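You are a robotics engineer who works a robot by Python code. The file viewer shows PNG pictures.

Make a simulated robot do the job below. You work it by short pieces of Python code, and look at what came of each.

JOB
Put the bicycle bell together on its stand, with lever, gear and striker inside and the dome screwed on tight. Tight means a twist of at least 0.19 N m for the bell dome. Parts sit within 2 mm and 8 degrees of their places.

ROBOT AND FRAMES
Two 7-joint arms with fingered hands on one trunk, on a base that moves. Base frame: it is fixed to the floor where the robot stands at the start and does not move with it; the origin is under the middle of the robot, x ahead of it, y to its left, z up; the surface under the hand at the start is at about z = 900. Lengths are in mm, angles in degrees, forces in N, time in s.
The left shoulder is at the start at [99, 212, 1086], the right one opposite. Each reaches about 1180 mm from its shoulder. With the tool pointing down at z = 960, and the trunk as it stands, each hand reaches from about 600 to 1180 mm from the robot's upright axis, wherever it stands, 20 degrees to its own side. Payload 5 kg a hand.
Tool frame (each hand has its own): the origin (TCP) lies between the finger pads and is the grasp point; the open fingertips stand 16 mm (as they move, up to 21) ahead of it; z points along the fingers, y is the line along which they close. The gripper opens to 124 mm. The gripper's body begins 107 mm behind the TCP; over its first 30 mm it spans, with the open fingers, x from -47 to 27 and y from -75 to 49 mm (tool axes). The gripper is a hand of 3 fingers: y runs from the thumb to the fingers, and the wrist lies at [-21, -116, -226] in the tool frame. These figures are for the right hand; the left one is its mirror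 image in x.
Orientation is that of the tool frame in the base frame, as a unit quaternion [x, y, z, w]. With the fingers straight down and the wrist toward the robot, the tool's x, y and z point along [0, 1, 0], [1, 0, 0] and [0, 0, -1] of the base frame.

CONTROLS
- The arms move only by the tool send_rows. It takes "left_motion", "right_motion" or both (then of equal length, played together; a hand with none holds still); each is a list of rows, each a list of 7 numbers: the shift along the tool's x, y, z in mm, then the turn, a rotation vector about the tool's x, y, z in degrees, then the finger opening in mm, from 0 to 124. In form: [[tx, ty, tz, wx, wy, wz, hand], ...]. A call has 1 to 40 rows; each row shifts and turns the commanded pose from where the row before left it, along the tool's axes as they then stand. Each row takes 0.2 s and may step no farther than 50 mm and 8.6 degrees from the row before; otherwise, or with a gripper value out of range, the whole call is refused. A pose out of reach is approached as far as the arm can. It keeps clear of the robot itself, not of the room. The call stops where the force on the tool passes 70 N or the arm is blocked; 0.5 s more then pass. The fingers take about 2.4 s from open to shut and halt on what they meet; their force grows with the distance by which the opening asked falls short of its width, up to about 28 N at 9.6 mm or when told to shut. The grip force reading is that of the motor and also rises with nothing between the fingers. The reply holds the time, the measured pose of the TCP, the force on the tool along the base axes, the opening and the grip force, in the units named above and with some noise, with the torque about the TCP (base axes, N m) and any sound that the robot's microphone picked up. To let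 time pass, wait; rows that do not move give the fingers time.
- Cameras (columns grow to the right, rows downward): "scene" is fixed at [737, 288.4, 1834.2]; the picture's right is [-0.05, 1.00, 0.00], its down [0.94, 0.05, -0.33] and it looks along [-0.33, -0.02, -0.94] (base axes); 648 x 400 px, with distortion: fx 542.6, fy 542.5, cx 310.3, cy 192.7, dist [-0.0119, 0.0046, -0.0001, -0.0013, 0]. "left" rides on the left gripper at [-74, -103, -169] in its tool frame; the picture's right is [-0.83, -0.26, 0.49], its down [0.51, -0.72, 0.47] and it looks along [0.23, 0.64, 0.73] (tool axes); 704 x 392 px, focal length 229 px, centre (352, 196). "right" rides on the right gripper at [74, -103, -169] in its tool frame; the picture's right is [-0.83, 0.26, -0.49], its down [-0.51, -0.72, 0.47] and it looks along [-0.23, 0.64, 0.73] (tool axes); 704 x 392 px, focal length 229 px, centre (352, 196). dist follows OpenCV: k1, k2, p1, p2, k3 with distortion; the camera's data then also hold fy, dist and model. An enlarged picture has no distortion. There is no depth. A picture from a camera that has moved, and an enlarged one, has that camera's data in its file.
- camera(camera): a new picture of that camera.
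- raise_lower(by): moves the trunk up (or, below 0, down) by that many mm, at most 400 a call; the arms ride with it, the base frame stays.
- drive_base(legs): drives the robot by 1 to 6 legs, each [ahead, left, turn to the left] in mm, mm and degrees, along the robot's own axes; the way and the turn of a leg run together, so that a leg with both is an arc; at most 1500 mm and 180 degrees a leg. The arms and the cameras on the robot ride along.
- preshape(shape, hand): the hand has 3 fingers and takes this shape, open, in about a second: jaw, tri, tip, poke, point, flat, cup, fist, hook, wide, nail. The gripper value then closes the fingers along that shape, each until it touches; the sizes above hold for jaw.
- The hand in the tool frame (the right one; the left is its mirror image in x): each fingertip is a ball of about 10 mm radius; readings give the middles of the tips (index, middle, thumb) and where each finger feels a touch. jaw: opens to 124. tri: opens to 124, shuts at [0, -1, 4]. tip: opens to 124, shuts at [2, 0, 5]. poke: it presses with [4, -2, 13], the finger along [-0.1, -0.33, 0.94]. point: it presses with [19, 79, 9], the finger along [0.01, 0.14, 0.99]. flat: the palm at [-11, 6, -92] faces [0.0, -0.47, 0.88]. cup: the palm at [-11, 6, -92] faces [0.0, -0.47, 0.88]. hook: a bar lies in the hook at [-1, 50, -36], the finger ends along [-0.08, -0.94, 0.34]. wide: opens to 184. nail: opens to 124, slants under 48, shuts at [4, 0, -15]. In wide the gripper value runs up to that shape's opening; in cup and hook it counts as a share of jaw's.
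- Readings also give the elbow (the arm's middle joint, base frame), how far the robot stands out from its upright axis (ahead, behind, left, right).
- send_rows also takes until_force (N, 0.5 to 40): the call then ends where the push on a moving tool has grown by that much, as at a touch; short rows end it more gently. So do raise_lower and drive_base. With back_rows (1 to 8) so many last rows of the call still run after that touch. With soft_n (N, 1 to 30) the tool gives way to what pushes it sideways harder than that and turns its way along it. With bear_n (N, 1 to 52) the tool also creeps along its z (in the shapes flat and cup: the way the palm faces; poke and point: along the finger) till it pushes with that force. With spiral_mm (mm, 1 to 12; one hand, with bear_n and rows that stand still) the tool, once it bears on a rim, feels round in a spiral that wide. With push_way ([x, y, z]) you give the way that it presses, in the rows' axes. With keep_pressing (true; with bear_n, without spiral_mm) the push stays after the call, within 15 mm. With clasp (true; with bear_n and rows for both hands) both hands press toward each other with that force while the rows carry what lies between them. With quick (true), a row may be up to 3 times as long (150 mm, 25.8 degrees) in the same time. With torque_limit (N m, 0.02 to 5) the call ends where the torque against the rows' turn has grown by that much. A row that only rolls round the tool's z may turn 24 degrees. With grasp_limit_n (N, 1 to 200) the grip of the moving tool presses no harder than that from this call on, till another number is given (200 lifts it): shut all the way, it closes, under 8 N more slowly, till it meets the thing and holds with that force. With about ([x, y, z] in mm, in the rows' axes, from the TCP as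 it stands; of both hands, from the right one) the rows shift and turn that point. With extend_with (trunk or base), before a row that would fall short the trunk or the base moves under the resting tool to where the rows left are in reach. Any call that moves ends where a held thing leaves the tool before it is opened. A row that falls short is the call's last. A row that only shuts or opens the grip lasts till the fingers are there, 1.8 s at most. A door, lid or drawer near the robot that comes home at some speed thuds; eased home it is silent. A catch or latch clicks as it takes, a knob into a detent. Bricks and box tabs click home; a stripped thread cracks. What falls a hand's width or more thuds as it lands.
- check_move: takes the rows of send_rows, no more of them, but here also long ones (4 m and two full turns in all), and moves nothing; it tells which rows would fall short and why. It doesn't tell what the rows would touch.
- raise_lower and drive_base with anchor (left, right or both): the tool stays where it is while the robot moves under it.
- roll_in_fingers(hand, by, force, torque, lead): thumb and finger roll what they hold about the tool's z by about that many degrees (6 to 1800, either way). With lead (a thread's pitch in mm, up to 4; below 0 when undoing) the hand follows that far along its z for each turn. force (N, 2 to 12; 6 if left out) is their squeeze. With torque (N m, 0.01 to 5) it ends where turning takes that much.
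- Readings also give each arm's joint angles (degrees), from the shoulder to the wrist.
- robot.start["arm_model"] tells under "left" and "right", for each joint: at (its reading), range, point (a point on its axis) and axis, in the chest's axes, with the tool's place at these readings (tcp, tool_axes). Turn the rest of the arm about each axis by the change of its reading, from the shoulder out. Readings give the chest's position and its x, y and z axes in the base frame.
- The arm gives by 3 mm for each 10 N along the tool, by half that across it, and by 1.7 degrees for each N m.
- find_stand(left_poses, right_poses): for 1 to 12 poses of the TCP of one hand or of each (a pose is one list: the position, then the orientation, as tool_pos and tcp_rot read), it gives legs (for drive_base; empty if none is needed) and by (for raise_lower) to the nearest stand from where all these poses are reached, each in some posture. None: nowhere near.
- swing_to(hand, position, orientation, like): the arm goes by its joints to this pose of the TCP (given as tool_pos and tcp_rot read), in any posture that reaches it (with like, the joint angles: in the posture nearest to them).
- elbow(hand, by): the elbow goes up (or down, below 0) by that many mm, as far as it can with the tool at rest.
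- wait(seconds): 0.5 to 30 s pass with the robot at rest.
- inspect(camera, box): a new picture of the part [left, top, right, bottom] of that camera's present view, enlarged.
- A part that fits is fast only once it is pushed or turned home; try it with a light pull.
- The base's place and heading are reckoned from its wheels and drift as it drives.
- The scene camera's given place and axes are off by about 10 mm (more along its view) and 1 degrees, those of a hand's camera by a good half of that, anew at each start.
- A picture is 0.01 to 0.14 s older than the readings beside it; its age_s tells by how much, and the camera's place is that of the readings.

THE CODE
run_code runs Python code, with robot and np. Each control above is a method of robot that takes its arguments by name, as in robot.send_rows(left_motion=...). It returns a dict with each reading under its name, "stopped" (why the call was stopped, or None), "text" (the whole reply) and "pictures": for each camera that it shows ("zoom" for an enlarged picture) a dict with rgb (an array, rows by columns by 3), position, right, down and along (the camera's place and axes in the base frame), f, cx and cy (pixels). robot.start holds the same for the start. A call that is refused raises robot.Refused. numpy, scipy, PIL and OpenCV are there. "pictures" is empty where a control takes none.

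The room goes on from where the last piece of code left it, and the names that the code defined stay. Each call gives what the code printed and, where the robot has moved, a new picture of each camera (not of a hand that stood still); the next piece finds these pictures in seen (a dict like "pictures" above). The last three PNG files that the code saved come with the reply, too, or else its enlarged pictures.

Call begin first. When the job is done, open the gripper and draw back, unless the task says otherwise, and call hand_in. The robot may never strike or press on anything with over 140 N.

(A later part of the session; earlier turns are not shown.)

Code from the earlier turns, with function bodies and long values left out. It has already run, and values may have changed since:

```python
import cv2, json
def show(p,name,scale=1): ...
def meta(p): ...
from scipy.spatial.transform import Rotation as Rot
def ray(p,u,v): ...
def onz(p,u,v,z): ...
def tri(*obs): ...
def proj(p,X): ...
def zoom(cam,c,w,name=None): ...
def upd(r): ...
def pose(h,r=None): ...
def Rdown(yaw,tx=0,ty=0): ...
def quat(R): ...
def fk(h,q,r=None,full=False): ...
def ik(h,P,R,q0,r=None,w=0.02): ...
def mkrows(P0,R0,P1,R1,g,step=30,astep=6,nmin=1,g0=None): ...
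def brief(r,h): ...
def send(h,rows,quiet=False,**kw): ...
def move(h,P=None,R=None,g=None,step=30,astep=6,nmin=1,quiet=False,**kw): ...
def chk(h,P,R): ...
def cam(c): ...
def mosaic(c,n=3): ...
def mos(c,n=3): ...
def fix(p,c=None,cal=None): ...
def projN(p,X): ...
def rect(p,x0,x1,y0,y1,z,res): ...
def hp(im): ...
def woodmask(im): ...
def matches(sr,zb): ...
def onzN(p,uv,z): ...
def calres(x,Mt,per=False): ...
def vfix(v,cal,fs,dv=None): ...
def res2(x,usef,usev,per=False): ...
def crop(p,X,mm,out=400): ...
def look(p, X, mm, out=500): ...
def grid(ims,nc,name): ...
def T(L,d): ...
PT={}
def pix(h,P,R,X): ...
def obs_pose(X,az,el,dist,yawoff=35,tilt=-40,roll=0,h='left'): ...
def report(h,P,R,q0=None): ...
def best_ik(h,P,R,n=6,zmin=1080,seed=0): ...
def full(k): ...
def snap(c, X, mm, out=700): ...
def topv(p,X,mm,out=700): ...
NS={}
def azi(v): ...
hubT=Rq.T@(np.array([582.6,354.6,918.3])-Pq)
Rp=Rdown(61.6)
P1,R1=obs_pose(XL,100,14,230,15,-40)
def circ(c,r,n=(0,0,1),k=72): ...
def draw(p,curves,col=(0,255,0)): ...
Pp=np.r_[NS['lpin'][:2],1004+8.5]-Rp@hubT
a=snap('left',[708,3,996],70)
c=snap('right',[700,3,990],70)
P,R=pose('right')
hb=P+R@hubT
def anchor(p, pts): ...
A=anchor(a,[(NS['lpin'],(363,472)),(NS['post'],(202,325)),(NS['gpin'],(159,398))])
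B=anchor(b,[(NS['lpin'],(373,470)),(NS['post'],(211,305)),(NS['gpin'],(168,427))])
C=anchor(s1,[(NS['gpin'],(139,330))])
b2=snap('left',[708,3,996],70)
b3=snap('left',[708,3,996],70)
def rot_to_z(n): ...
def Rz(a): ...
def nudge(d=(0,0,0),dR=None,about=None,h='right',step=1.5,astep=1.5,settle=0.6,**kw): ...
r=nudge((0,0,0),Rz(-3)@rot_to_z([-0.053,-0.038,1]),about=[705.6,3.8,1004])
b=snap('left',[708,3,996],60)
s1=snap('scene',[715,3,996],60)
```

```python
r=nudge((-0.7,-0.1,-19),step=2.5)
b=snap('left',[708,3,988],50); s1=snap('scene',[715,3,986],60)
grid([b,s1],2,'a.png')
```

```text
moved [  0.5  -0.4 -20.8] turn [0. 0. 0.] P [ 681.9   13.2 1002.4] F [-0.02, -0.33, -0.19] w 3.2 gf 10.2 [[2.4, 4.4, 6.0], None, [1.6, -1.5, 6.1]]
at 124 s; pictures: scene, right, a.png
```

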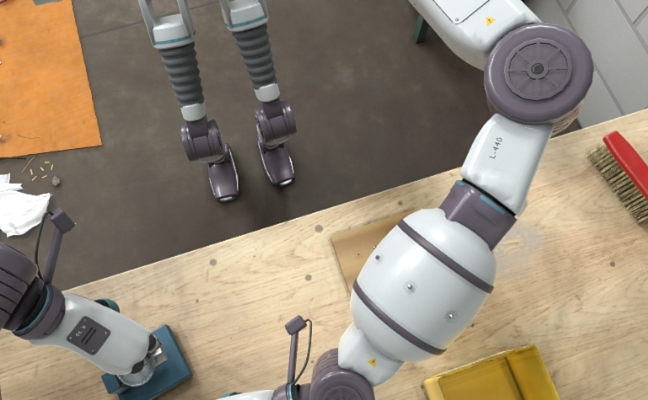

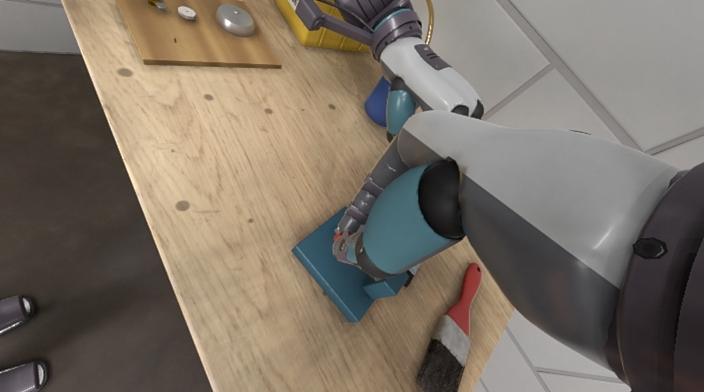

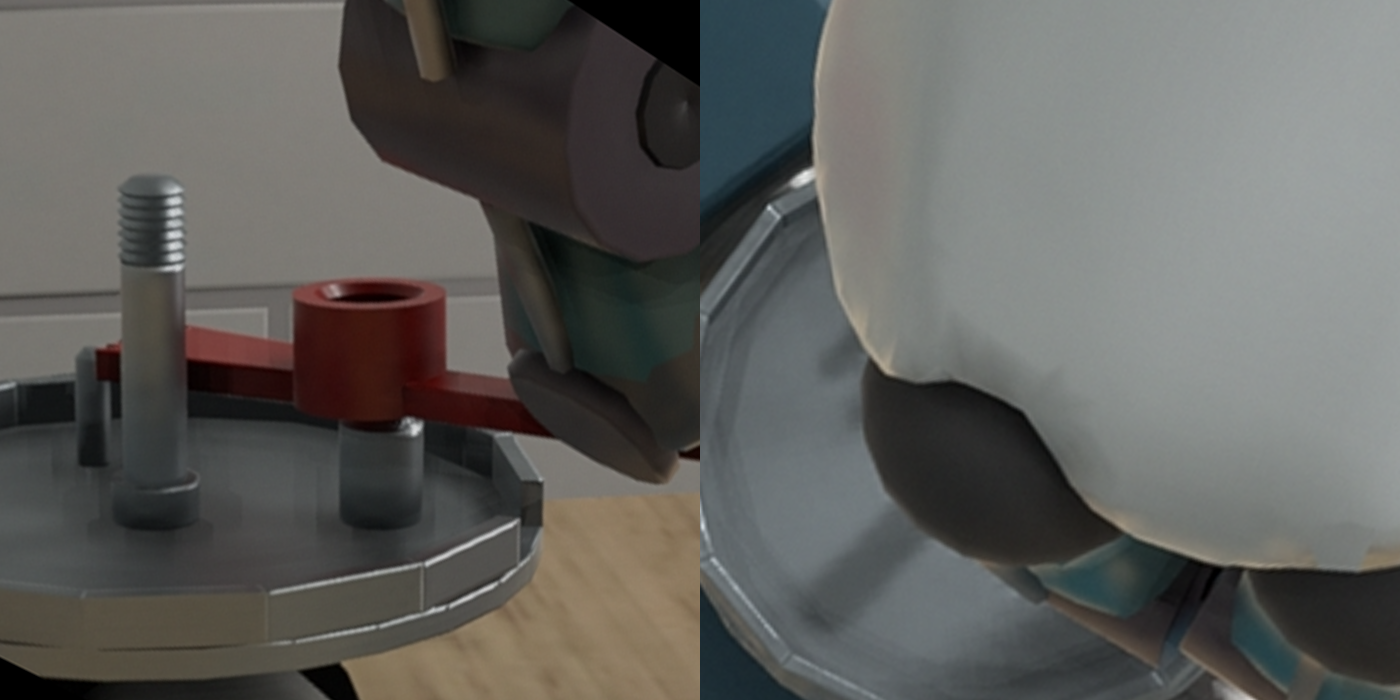

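```python
r=nudge((-0.9,0.5,0))
b=snap('left',[708,3,985],45)
show(b,'a.png')
```

```text
moved [-2.4  1.9  1.2] turn [0. 0. 0.] P [ 679.5   15.1 1003.6] F [0.28, -0.14, -0.16] w 3.2 gf 9.8 [[2.9, 3.4, 6.0], None, [2.3, -2.8, 5.9]]
at 125 s; pictures: scene, a.png
```

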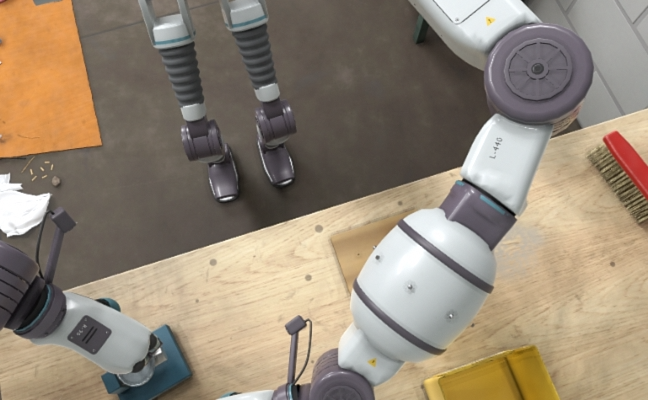

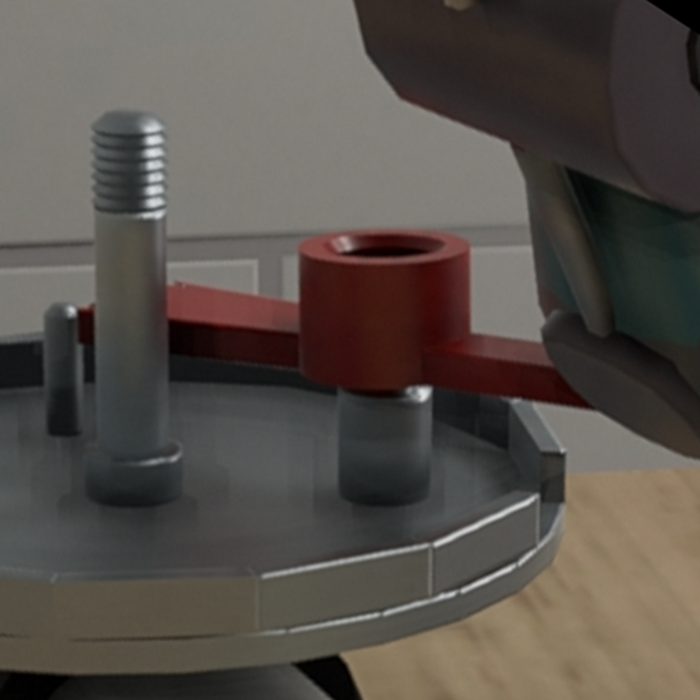

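```python
r=nudge((0,-0.2,-3),step=0.5,until_force=3)
b=snap('left',[708,3,985],45)
show(b,'a.png')
```

```text
moved [ 1.8 -1.4 -2.6] turn [0. 0. 0.] P [ 681.3   13.7 1001. ] F [0.02, -0.25, 0.09] w 3.2 gf 9.6 [[3.3, 4.1, 5.6], None, [2.2, -1.5, 6.0]]
at 128 s; pictures: scene, a.png
```

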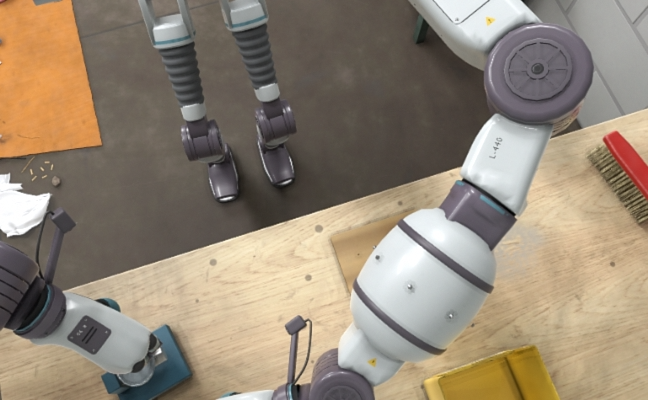

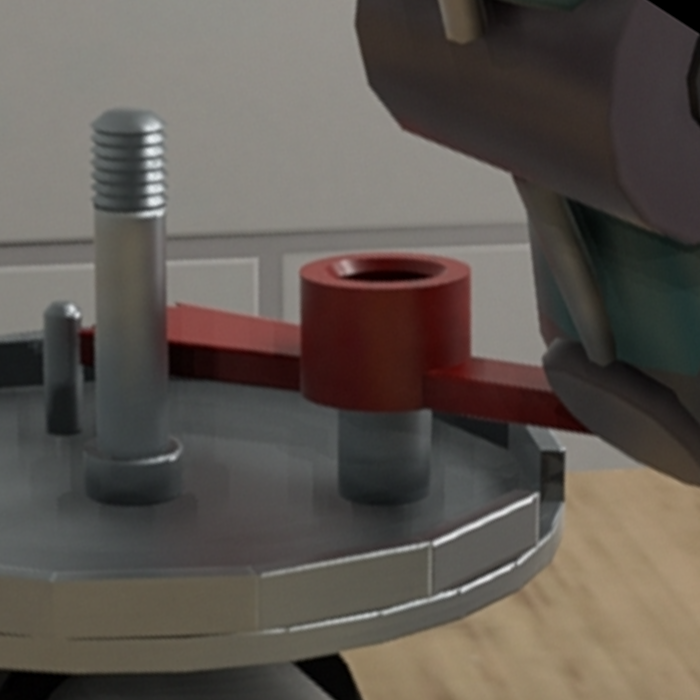

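```python
r=nudge((0,0,-2.5),step=0.5,until_force=3)
b=snap('left',[704,3,982],45); c=snap('right',[693,6,980],50)
grid([b,c],2,'a.png')
```

```text
moved [-2.6  0.2 -3. ] turn [0. 0. 0.] P [678.7  13.9 998. ] F [0.38, -0.44, -0.24] w 3.2 gf 10.1 [[2.7, 4.2, 6.4], None, [1.4, -2.1, 5.9]]
at 129 s; pictures: scene, right, a.png
```

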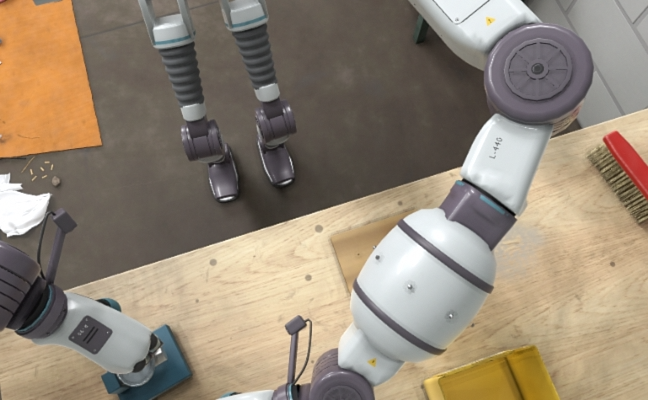

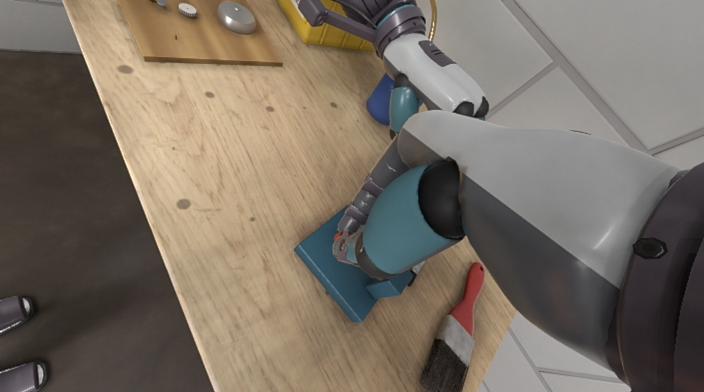

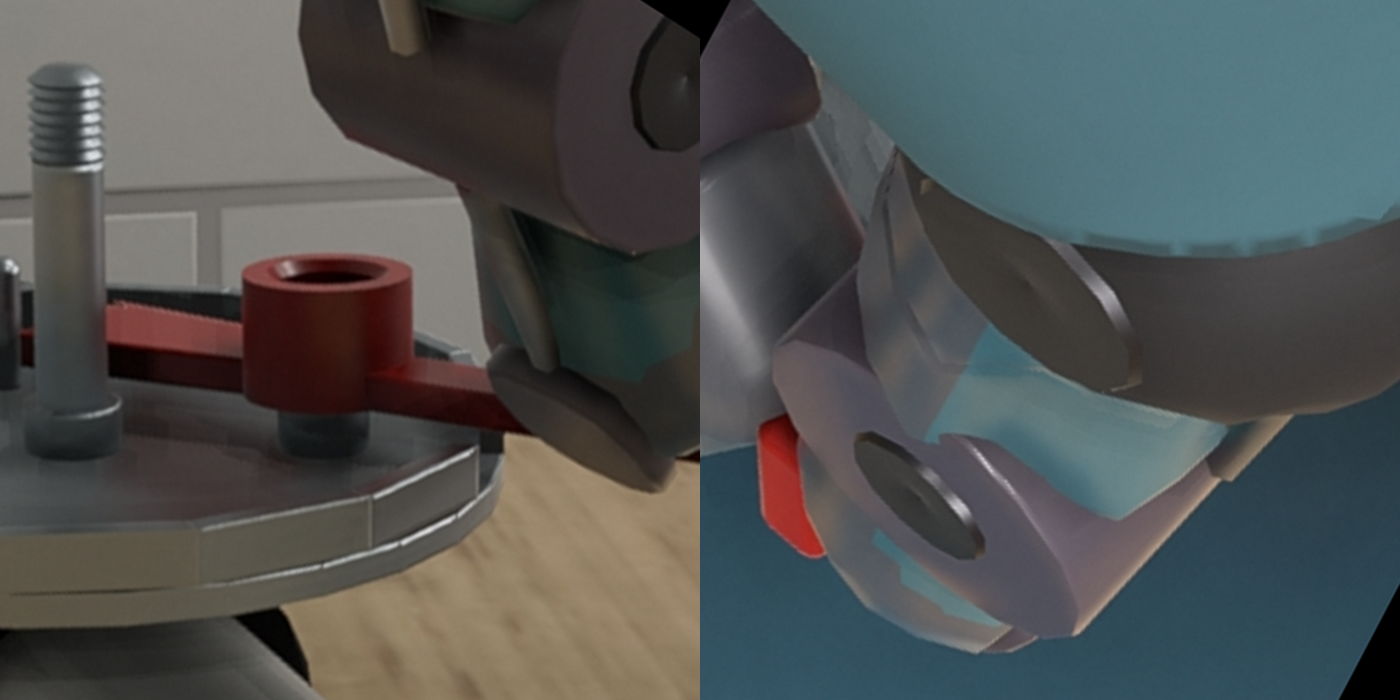

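```python
r=nudge((0,0,-3.3),step=0.5,until_force=2.5)
b=snap('left',[704,3,982],45)
show(b,'a.png')
```

```text
moved [ 0.6 -0.7 -3.7] turn [0. 0. 0.] P [679.3  13.2 994.3] F [0.29, 0.14, 0.39] w 3.2 gf 10.3 [[3.5, 3.5, 6.1], None, [2.1, -2.2, 5.4]]
at 132 s; pictures: scene, right, a.png
```

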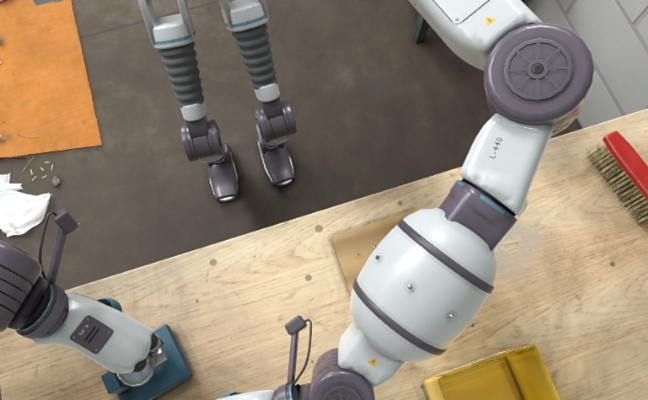

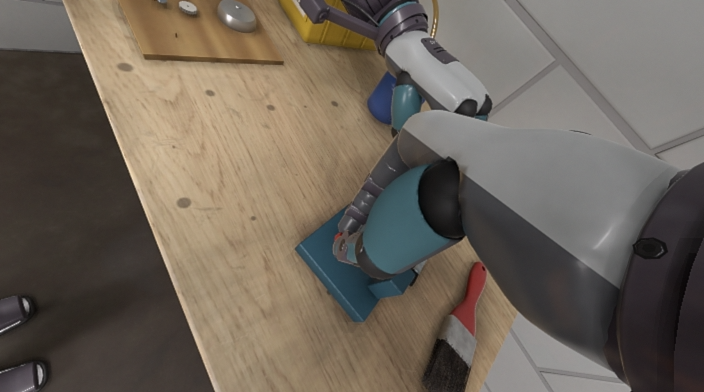

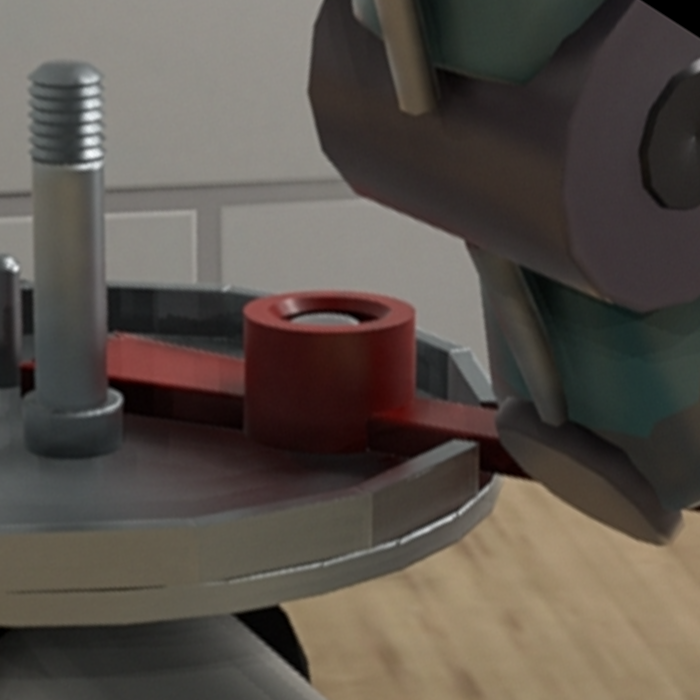

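```python
r=send('right',[[0,0,0,0,0,0,22]]*3); r=upd(robot.wait(seconds=0.6)); print(r['right_fingertips'])
a=snap('left',[704,3,982],45)
r=nudge((0,0,45),step=8)
r=move('right',[650,-30,1060],Rdown(40))
b=snap('left',[704,3,982],45); c=snap('scene',[712,6,980],80); d=snap('right',[708,6,980],80)
grid([a,b,c,d],2,'a.png')
```

```text
t=133.4 right P=[679.3  13.2 994.3] yaw=58.2 z=[-0.053, -0.033, -0.998] F=[0.8, -0.2, -0.8] T=[0.01, 0.02, -0.01] w=21.9 gf=0.0 q=[112.9, 66.9, -84.7, 121.0, 80.3, -58.8, 18.3] stop=None
    ['left_mean force: [-0.21, 0.02, -0.14]', 'right_mean force: [0.08, -0.03, 0.02]', "right joints allow a turn about the tool's z of: [160.0, -190.0]"]
[[2.6, 22.2, 4.8], [-12.1, -4.0, -56.2], [-0.7, -21.0, 2.8]]
moved [ 0.9  0.2 44.4] turn [0. 0. 0.] P [ 680.2   13.4 1038.7] F [-0.24, -0.04, 0.04] w 21.9 gf 0.1 None
t=137.4 right P=[ 650.5  -30.3 1061.2] yaw=39.9 z=[-0.009, -0.0, -1.0] F=[0.4, 1.4, 0.5] T=[-0.01, 0.0, -0.01] w=21.9 gf=0.0 q=[120.3, 73.8, -82.8, 131.7, 73.3, -67.7, 41.3] stop=None
    ["right joints allow a turn about the tool's z of: [140.0, -210.0]"]
at 137 s; pictures: scene, right, a.png
```

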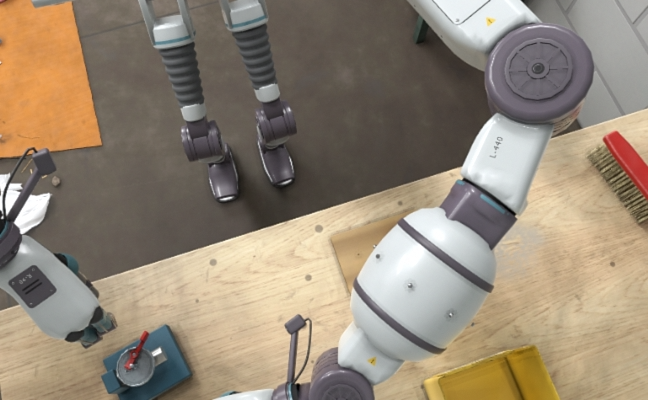

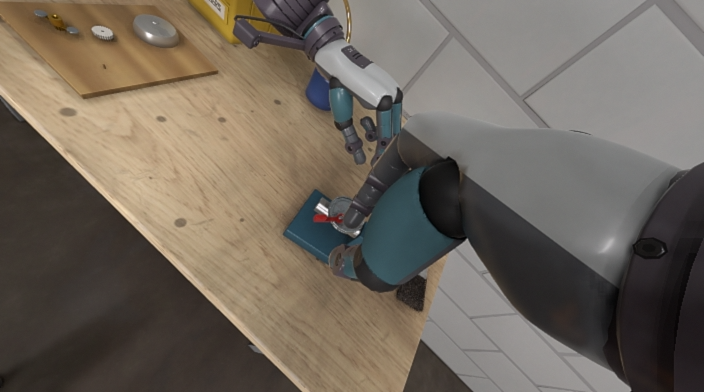

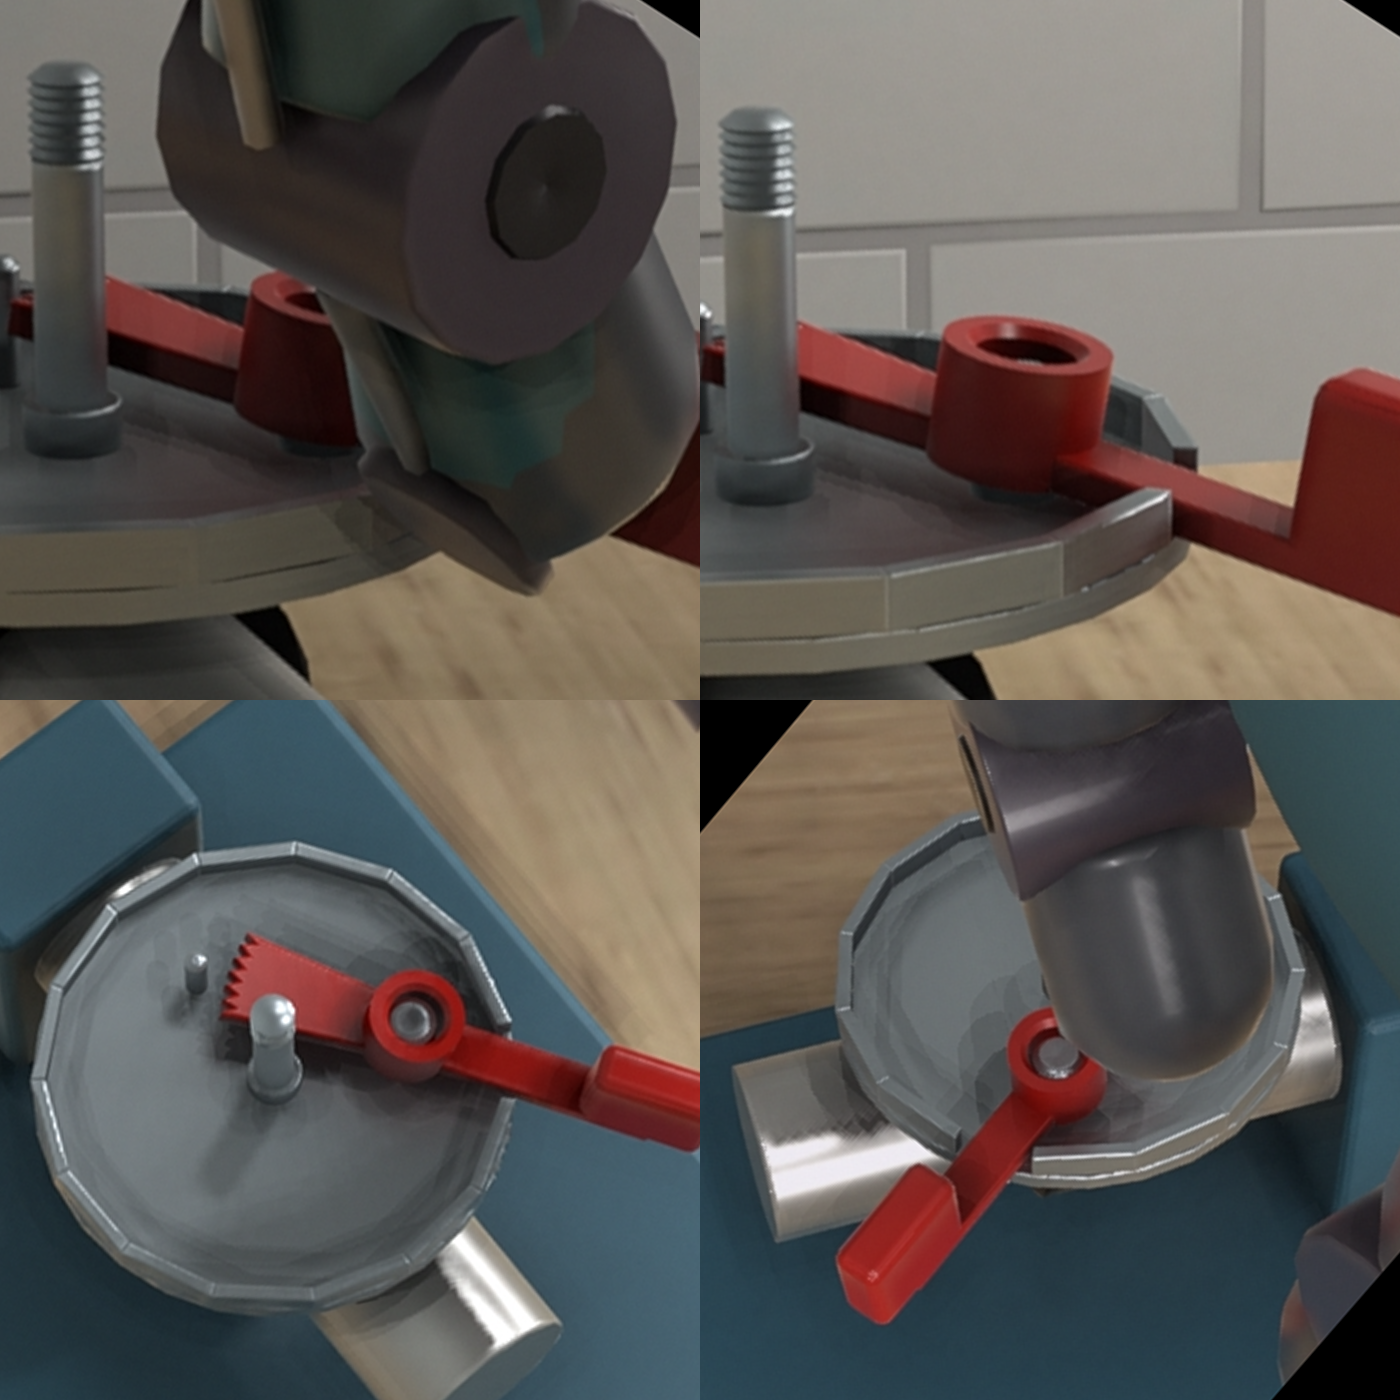

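```python
def left_to_board(X=(530,398,915),az=155,el=22,dist=270):
    P,R=pose('left'); move('left',[P[0],P[1],1070],R,quiet=True,step=20)
    move('left',[640,260,1090],Rdown(-35,-40),quiet=True)
    Pb,Rb=obs_pose(X,az,el,dist,22,-45); print(Pb)
    move('left',np.r_[Pb[:2],1080],Rb,quiet=True); r=move('left',Pb,Rb,step=15); print(r['left_elbow'],fk('left',r['left_joint angles'],full=True)[2][5])
def left_to_stand(X,az,el,dist=230):
    P,R=pose('left'); move('left',[P[0],P[1],max(1075,P[2])],R,quiet=True,step=20)
    if P[1]>300: move('left',[640,260,1090],Rdown(-35,-40),quiet=True)
    P1,R1=obs_pose(X,az,el,dist,15,-40); print(P1)
    move('left',np.r_[P1[:2],max(1075,P1[2])],R1,quiet=True); move('left',P1,R1,step=15); r=upd(robot.wait(seconds=0.8)); print(r['left_elbow'],fk('left',r['left_joint angles'],full=True)[2][5])
left_to_board(az=150)
Rg=Rdown(107); mid=np.array([1.2,0,0])
Pg=np.r_[PT['gear'][:2],950]-Rg@mid
r=move('right',[600,180,1080],Rdown(80),g=34,quiet=True)
r=move('right',np.r_[Pg[:2],1010],Rg,quiet=True)
r=move('right',Pg,Rg,step=12); r=upd(robot.wait(seconds=0.6)); print(r['right_fingertips'])
a=snap('left',PT['gear']+[0,0,8],80); b=snap('right',PT['gear'],60)
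grid([draw(x,[PT['gear'],circ(PT['gear'],11.2)]) for x in(a,b)],2,'a.png')
```

```text
[513.93 569.99 969.69]
t=146.2 left P=[514.9 569.4 968.8] yaw=-7.8 z=[0.703, -0.101, -0.704] F=[0.4, 0.7, -0.4] T=[-0.02, -0.02, 0.0] w=7.3 gf=0.1 q=[151.8, 89.7, -147.9, 120.7, -79.1, -14.1, 157.8] stop=None
    ["left joints allow a turn about the tool's z of: [0.0, 0.0]"]
[-127.0, 690.2, 1211.3] [ 277.96  624.01 1046.99]
t=151.9 right P=[531.3 399.6 950.5] yaw=107.1 z=[-0.0, 0.002, -1.0] F=[-0.5, -0.3, -0.1] T=[-0.01, -0.02, -0.05] w=32.4 gf=0.1 q=[109.9, 20.4, -86.8, 99.8, 88.8, -55.0, -10.3] stop=None
    ["right joints allow a turn about the tool's z of: [170.0, -160.0]"]
[[1.4, 26.7, 5.3], [-12.1, -4.0, -56.2], [0.0, -28.6, 2.9]]
at 153 s; pictures: scene, right, left, a.png
```

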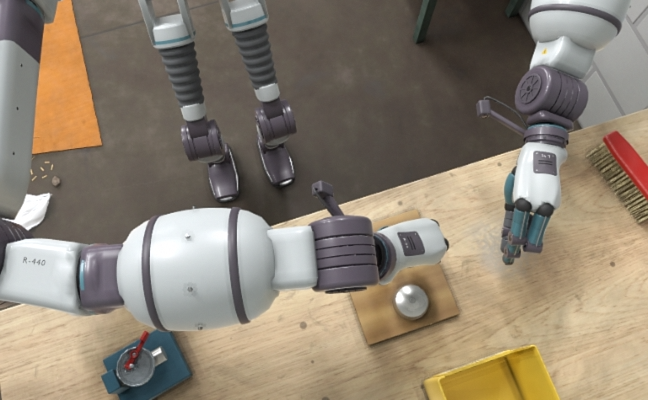

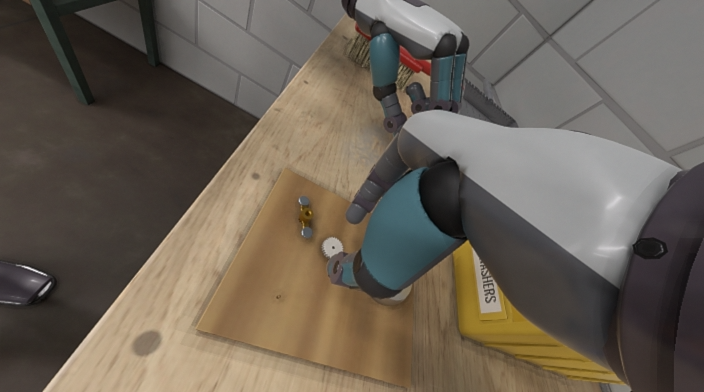

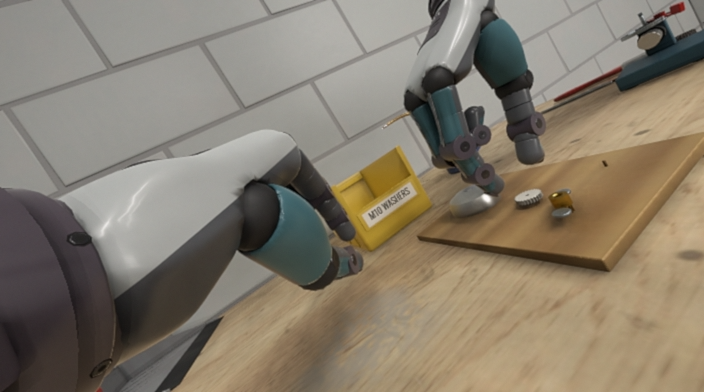

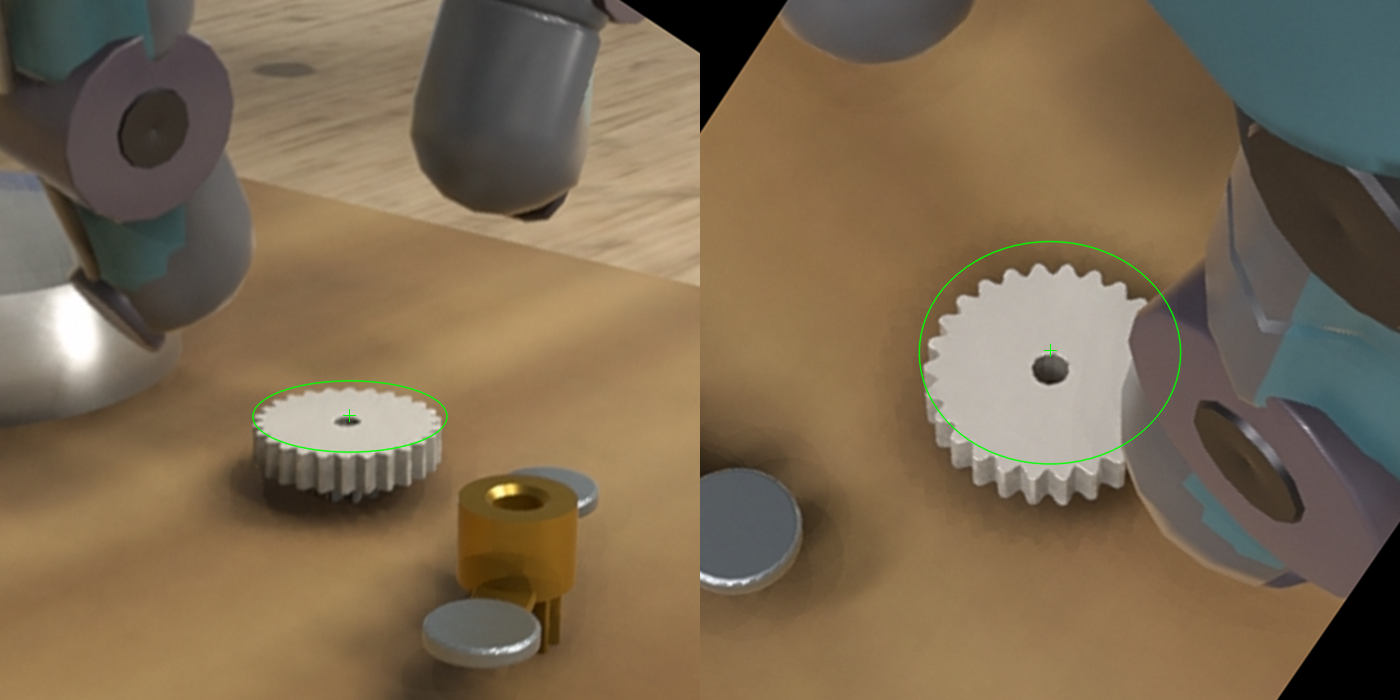

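```python
r=nudge((-0.6,-0.4,-18),step=4)
r=send('right',[[0,0,0.7,0,0,0,34]]*16,until_force=2.5); r=upd(robot.wait(seconds=0.6)); brief(r,'right'); print(r['right_fingertips'])
a=snap('left',PT['gear']+[0,0,2],70); b=snap('right',PT['gear'],50)
grid([a,b],2,'a.png')
```

```text
moved [ -1.4  -0.2 -19.3] turn [0. 0. 0.] P [530.  399.3 931.5] F [-0.09, 0.13, 0.26] w 32.4 gf 0.0 None
t=158.0 right P=[529.  399.8 925.6] yaw=107.0 z=[0.002, 0.002, -1.0] F=[0.2, -0.5, 0.4] T=[0.0, 0.04, -0.05] w=33.0 gf=0.1 q=[108.0, 20.4, -87.5, 99.5, 87.1, -53.9, -10.7] stop=stopped in row 14 (right hand): the force on the tool changed by as much as was asked; the commanded pose now lies on the row's line, as far along as the tool got
    ['right_touch: [[5.3, 29.2, 17.0], -, -]', "right joints allow a turn about the tool's z of: [170.0, -160.0]", "stopped in row 14 (right hand): the force on the tool changed by as much as was asked; the commanded pose now lies on the row's line, as far along as the tool got"]
t=158.6 right P=[529.  399.9 925.6] yaw=107.1 z=[0.002, 0.002, -1.0] F=[-0.1, -0.2, 1.1] T=[0.02, 0.01, 0.03] w=33.0 gf=0.1 q=[108.0, 20.4, -87.5, 99.4, 87.1, -53.9, -10.7] stop=None
    ['left_mean force: [0.02, -0.14, -0.06]', 'right_mean force: [-0.18, -0.24, 0.95]', 'right_touch: [[5.1, 29.2, 16.8], -, -]']
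[[1.4, 25.7, 5.0], [-12.1, -4.0, -56.2], [0.0, -28.6, 2.9]]
at 159 s; pictures: scene, right, a.png
```

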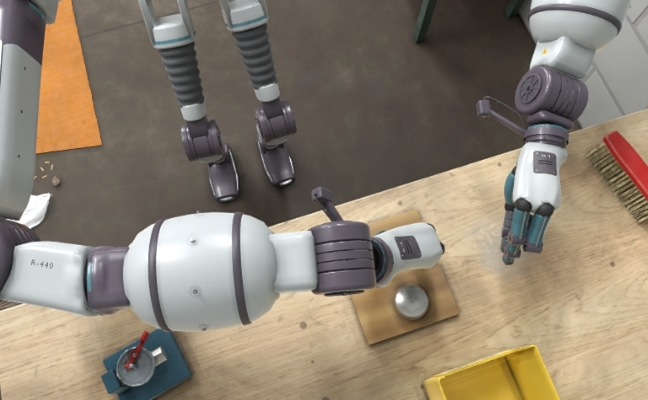

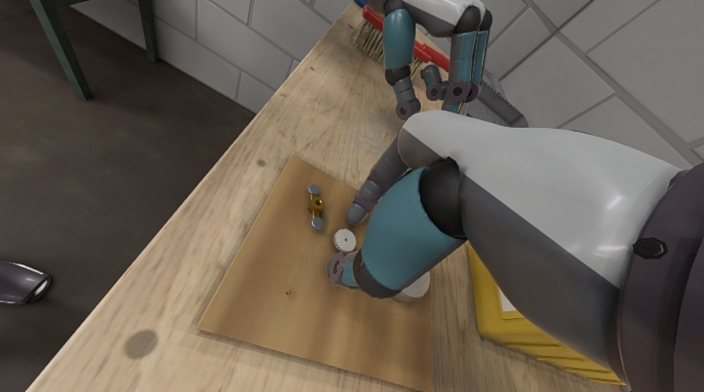

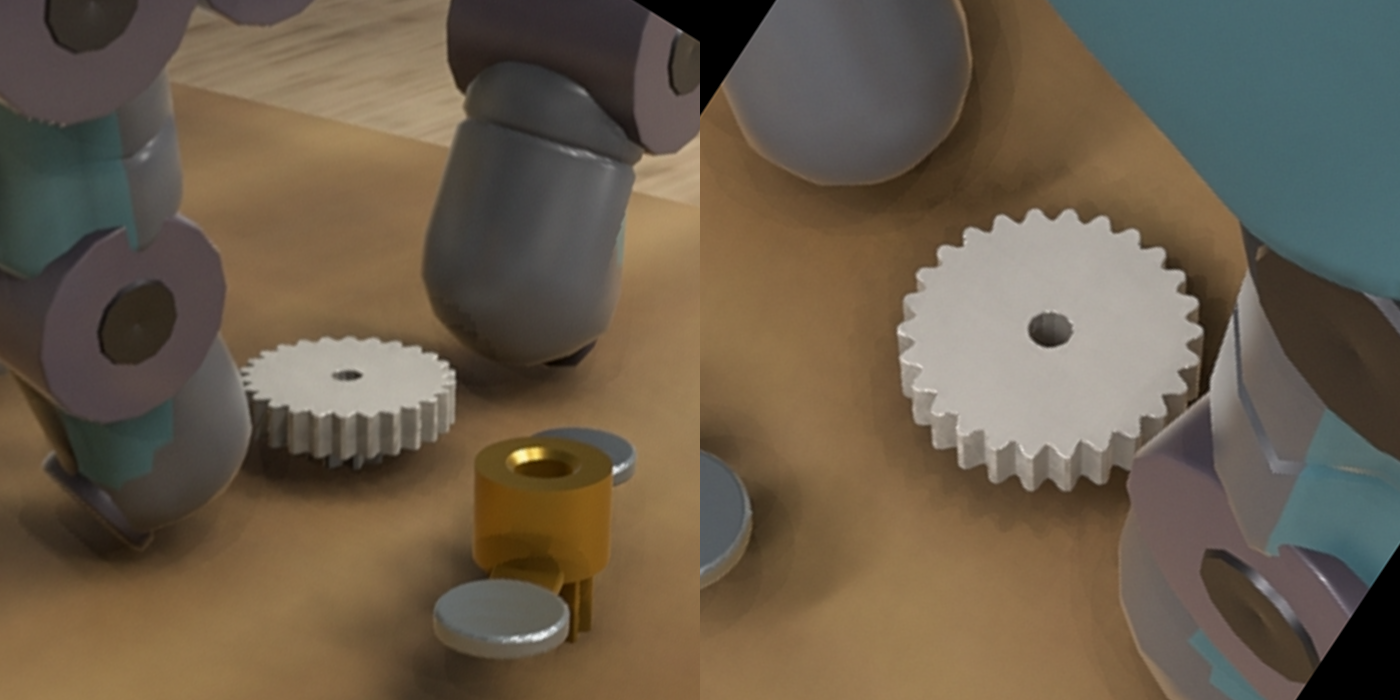

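```python
P,R=pose('right'); g=onz(b,350,329,P[2]-17+9.3); gT=R.T@(g-P); print(g,gT)
d=R@np.r_[(gT-[1.0,-0.5,0])[:2],0]; print(d)
r=nudge((0,0,1.2)); 
r=nudge(d,R@Rot.from_euler('x',-2.2,degrees=True).as_matrix()@R.T)
r=move('right',g=28,nmin=2,quiet=True)
r=send('right',[[0,0,0.5,0,0,0,28]]*12,until_force=2.5); r=upd(robot.wait(seconds=0.6)); brief(r,'right'); print(r['right_fingertips'])
a=snap('left',PT['gear']+[0,0,2],70); b=snap('right',PT['gear'],50)
grid([a,b],2,'a.png')
```

```text
[530.08 400.02 917.9 ] [-1.05 -0.21  7.7 ]
[1.87 0.88 0.01]
moved [ 0.3 -0.6  1.4] turn [0. 0. 0.] P [529.3 399.3 927. ] F [0.15, -0.13, 0.22] w 35.2 gf 0.0 None
moved [2.3 0.3 0.5] turn [1.89 0.52 0.  ] P [531.6 399.6 927.5] F [-0.22, 0.05, 0.27] w 35.2 gf 0.1 None
t=163.6 right P=[532.1 399.9 925.6] yaw=107.1 z=[-0.007, 0.035, -0.999] F=[0.0, 0.5, 0.5] T=[-0.02, 0.01, -0.03] w=28.5 gf=0.0 q=[107.0, 21.2, -86.7, 99.7, 87.3, -52.5, -11.8] stop=stopped in row 3 (right hand): the force on the tool changed by as much as was asked; the commanded pose now lies on the row's line, as far along as the tool got
    ["right joints allow a turn about the tool's z of: [170.0, -160.0]", "stopped in row 3 (right hand): the force on the tool changed by as much as was asked; the commanded pose now lies on the row's line, as far along as the tool got"]
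t=164.2 right P=[532.1 399.8 925.6] yaw=107.1 z=[-0.007, 0.035, -0.999] F=[0.9, 0.4, 0.6] T=[-0.02, 0.01, 0.03] w=28.5 gf=0.0 q=[107.0, 21.2, -86.7, 99.7, 87.3, -52.5, -11.8] stop=None
    ['left_mean force: [0.05, -0.12, -0.49]', 'right_mean force: [-0.28, 0.03, 0.06]']
[[2.4, 22.7, 5.7], [-12.8, -3.3, -56.4], [-0.5, -25.2, 3.5]]
at 164 s; pictures: scene, right, a.png
```

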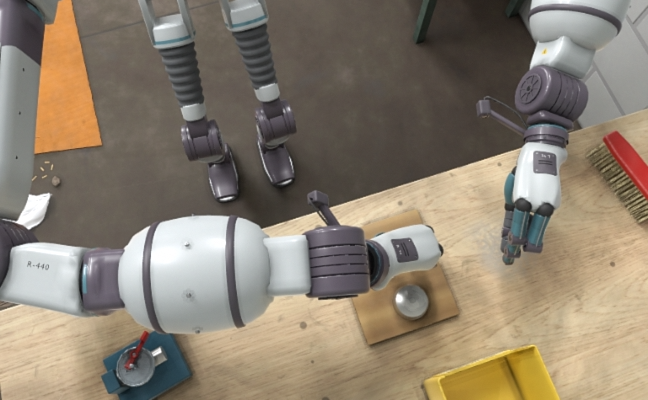

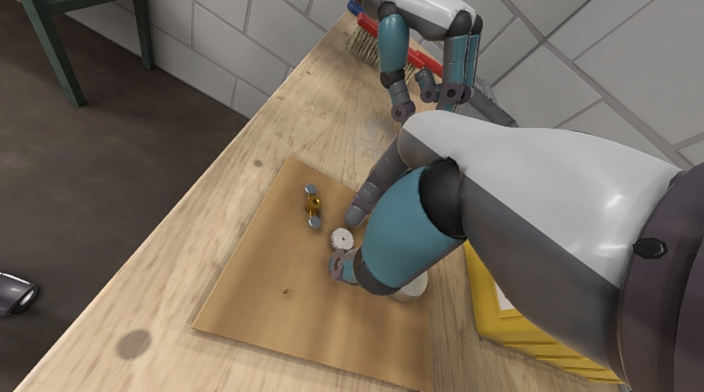

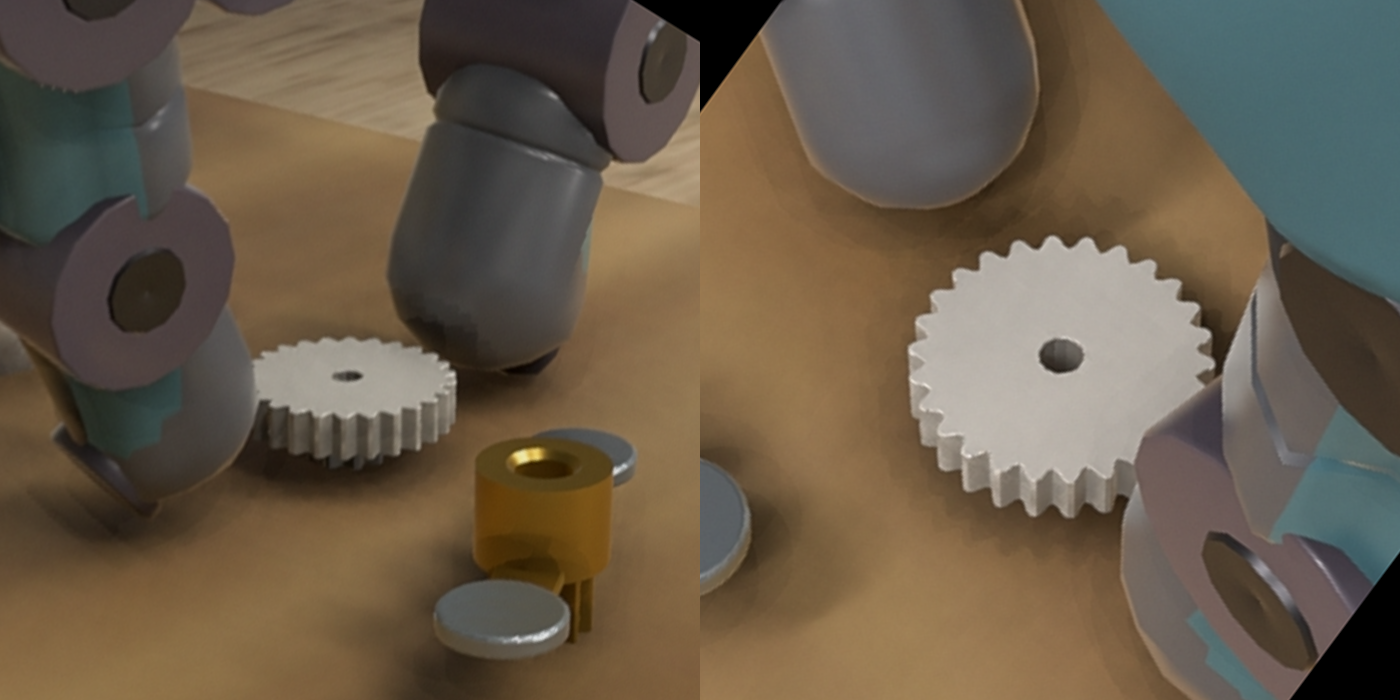

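```python
for i in range(4):
    r=nudge((0,0,-0.5))
    if r['right_mean force'][2]>1.2: break
r=send('right',[[0,0,0,0,0,0,0]]*2,grasp_limit_n=5); r=upd(robot.wait(seconds=0.8)); brief(r,'right'); print(r['right_fingertips'])
a=snap('left',PT['gear']+[0,0,2],60); b=snap('right',PT['gear'],50)
grid([a,b],2,'a.png')
```

```text
moved [0. 0. 0.] turn [0. 0. 0.] P [532.1 399.8 925.6] F [-0.07, -0.05, 0.32] w 28.5 gf 0.0 None
moved [ 0.   0.  -0.2] turn [-0.03  0.23 -0.11] P [532.1 399.8 925.4] F [0.21, 0.22, 2.19] w 28.5 gf 0.1 [None, None, [5.0, -28.3, 16.1]]
t=167.5 right P=[532.4 399.4 926.4] yaw=107.0 z=[-0.01, 0.037, -0.999] F=[0.5, 0.3, 3.9] T=[-0.01, 0.03, -0.01] w=13.0 gf=5.3 q=[107.0, 21.3, -86.7, 99.7, 87.2, -52.6, -11.8] stop=None
    ['left_mean force: [-0.05, 0.01, 0.06]', 'right_mean force: [0.31, -0.76, 2.92]', 'right_touch: [[2.8, 8.7, 10.1], -, [1.2, -10.9, 8.7]]', "right joints allow a turn about the tool's z of: [170.0, -160.0]"]
t=168.3 right P=[532.3 399.6 926.7] yaw=107.0 z=[-0.01, 0.037, -0.999] F=[-0.1, -0.5, 4.4] T=[0.01, -0.01, -0.03] w=10.4 gf=5.1 q=[107.0, 21.3, -86.7, 99.7, 87.2, -52.5, -11.8] stop=None
    ['left_mean force: [0.07, 0.22, -0.07]', 'right_mean force: [0.18, -0.05, 3.77]', 'right_touch: [[3.4, 7.7, 9.4], -, [-0.6, -11.0, 9.2]]']
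[[3.8, 14.0, 6.1], [-12.3, -4.2, -67.4], [-0.5, -19.2, 3.9]]
at 168 s; pictures: scene, right, a.png
```

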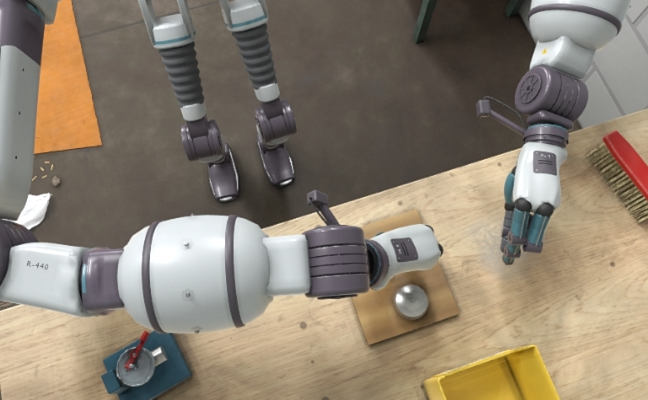

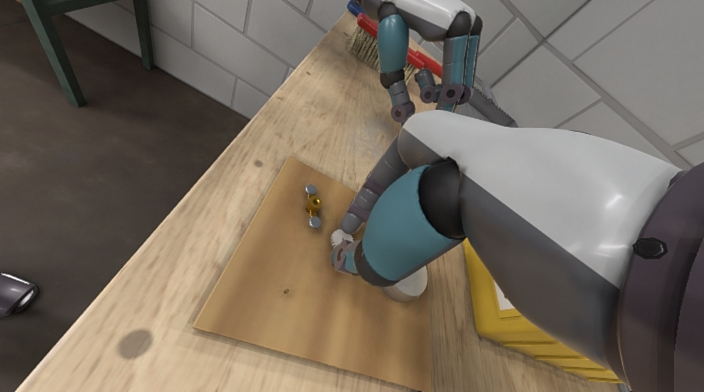

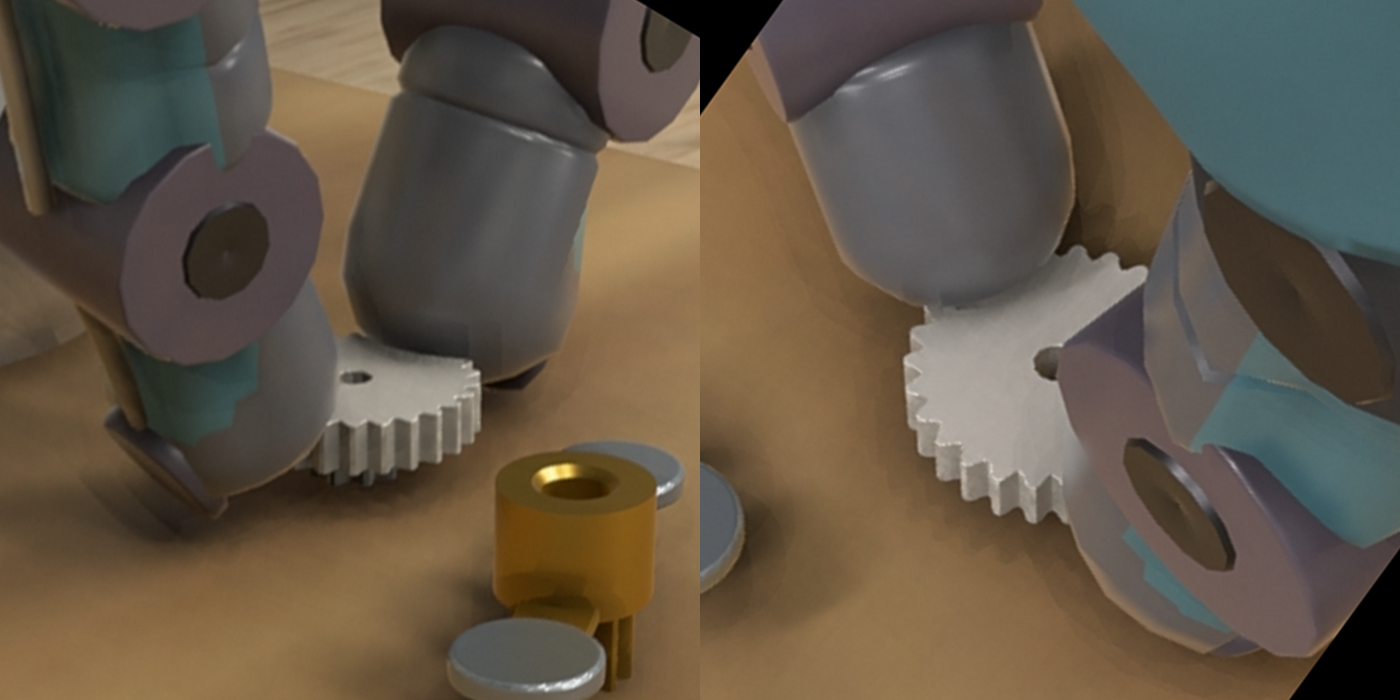

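```python
r=nudge((0,0,4.5),step=1); print(r['right_fingertips'])
a=snap('left',PT['gear']+[0,0,2],60); b=snap('right',PT['gear'],50)
r=upd(robot.wait(seconds=2)); brief(r,'right'); print(r['right_fingertips'])
c=snap('left',PT['gear']+[0,0,2],60); d=snap('right',PT['gear'],50)
grid([a,b,c,d],2,'a.png')
```

```text
moved [-1.2  0.1  2.4] turn [ 0.   -0.    0.11] P [531.1 399.7 929.1] F [0.26, 0.09, 1.25] w 10.2 gf 5.3 [[1.4, 9.7, 14.1], None, [1.3, -7.8, 9.8]]
[[3.4, 9.4, 4.4], [-12.3, -2.9, -69.6], [-0.5, -12.8, 3.6]]
t=172.1 right P=[530.4 400.3 930. ] yaw=107.1 z=[-0.01, 0.037, -0.999] F=[-0.7, 0.4, 2.4] T=[-0.01, 0.03, -0.01] w=8.2 gf=5.1 q=[107.2, 21.2, -86.5, 99.8, 87.4, -52.8, -11.7] stop=None
    ['left_mean force: [-0.04, -0.02, -0.13]', 'right_mean force: [-0.16, -0.07, 1.54]', 'right_touch: [[3.0, 6.9, 12.0], -, [1.1, -7.8, 10.2]]']
[[4.3, 7.6, 3.8], [-12.3, -2.9, -69.6], [1.2, -11.1, 1.4]]
at 172 s; pictures: scene, right, a.png
```

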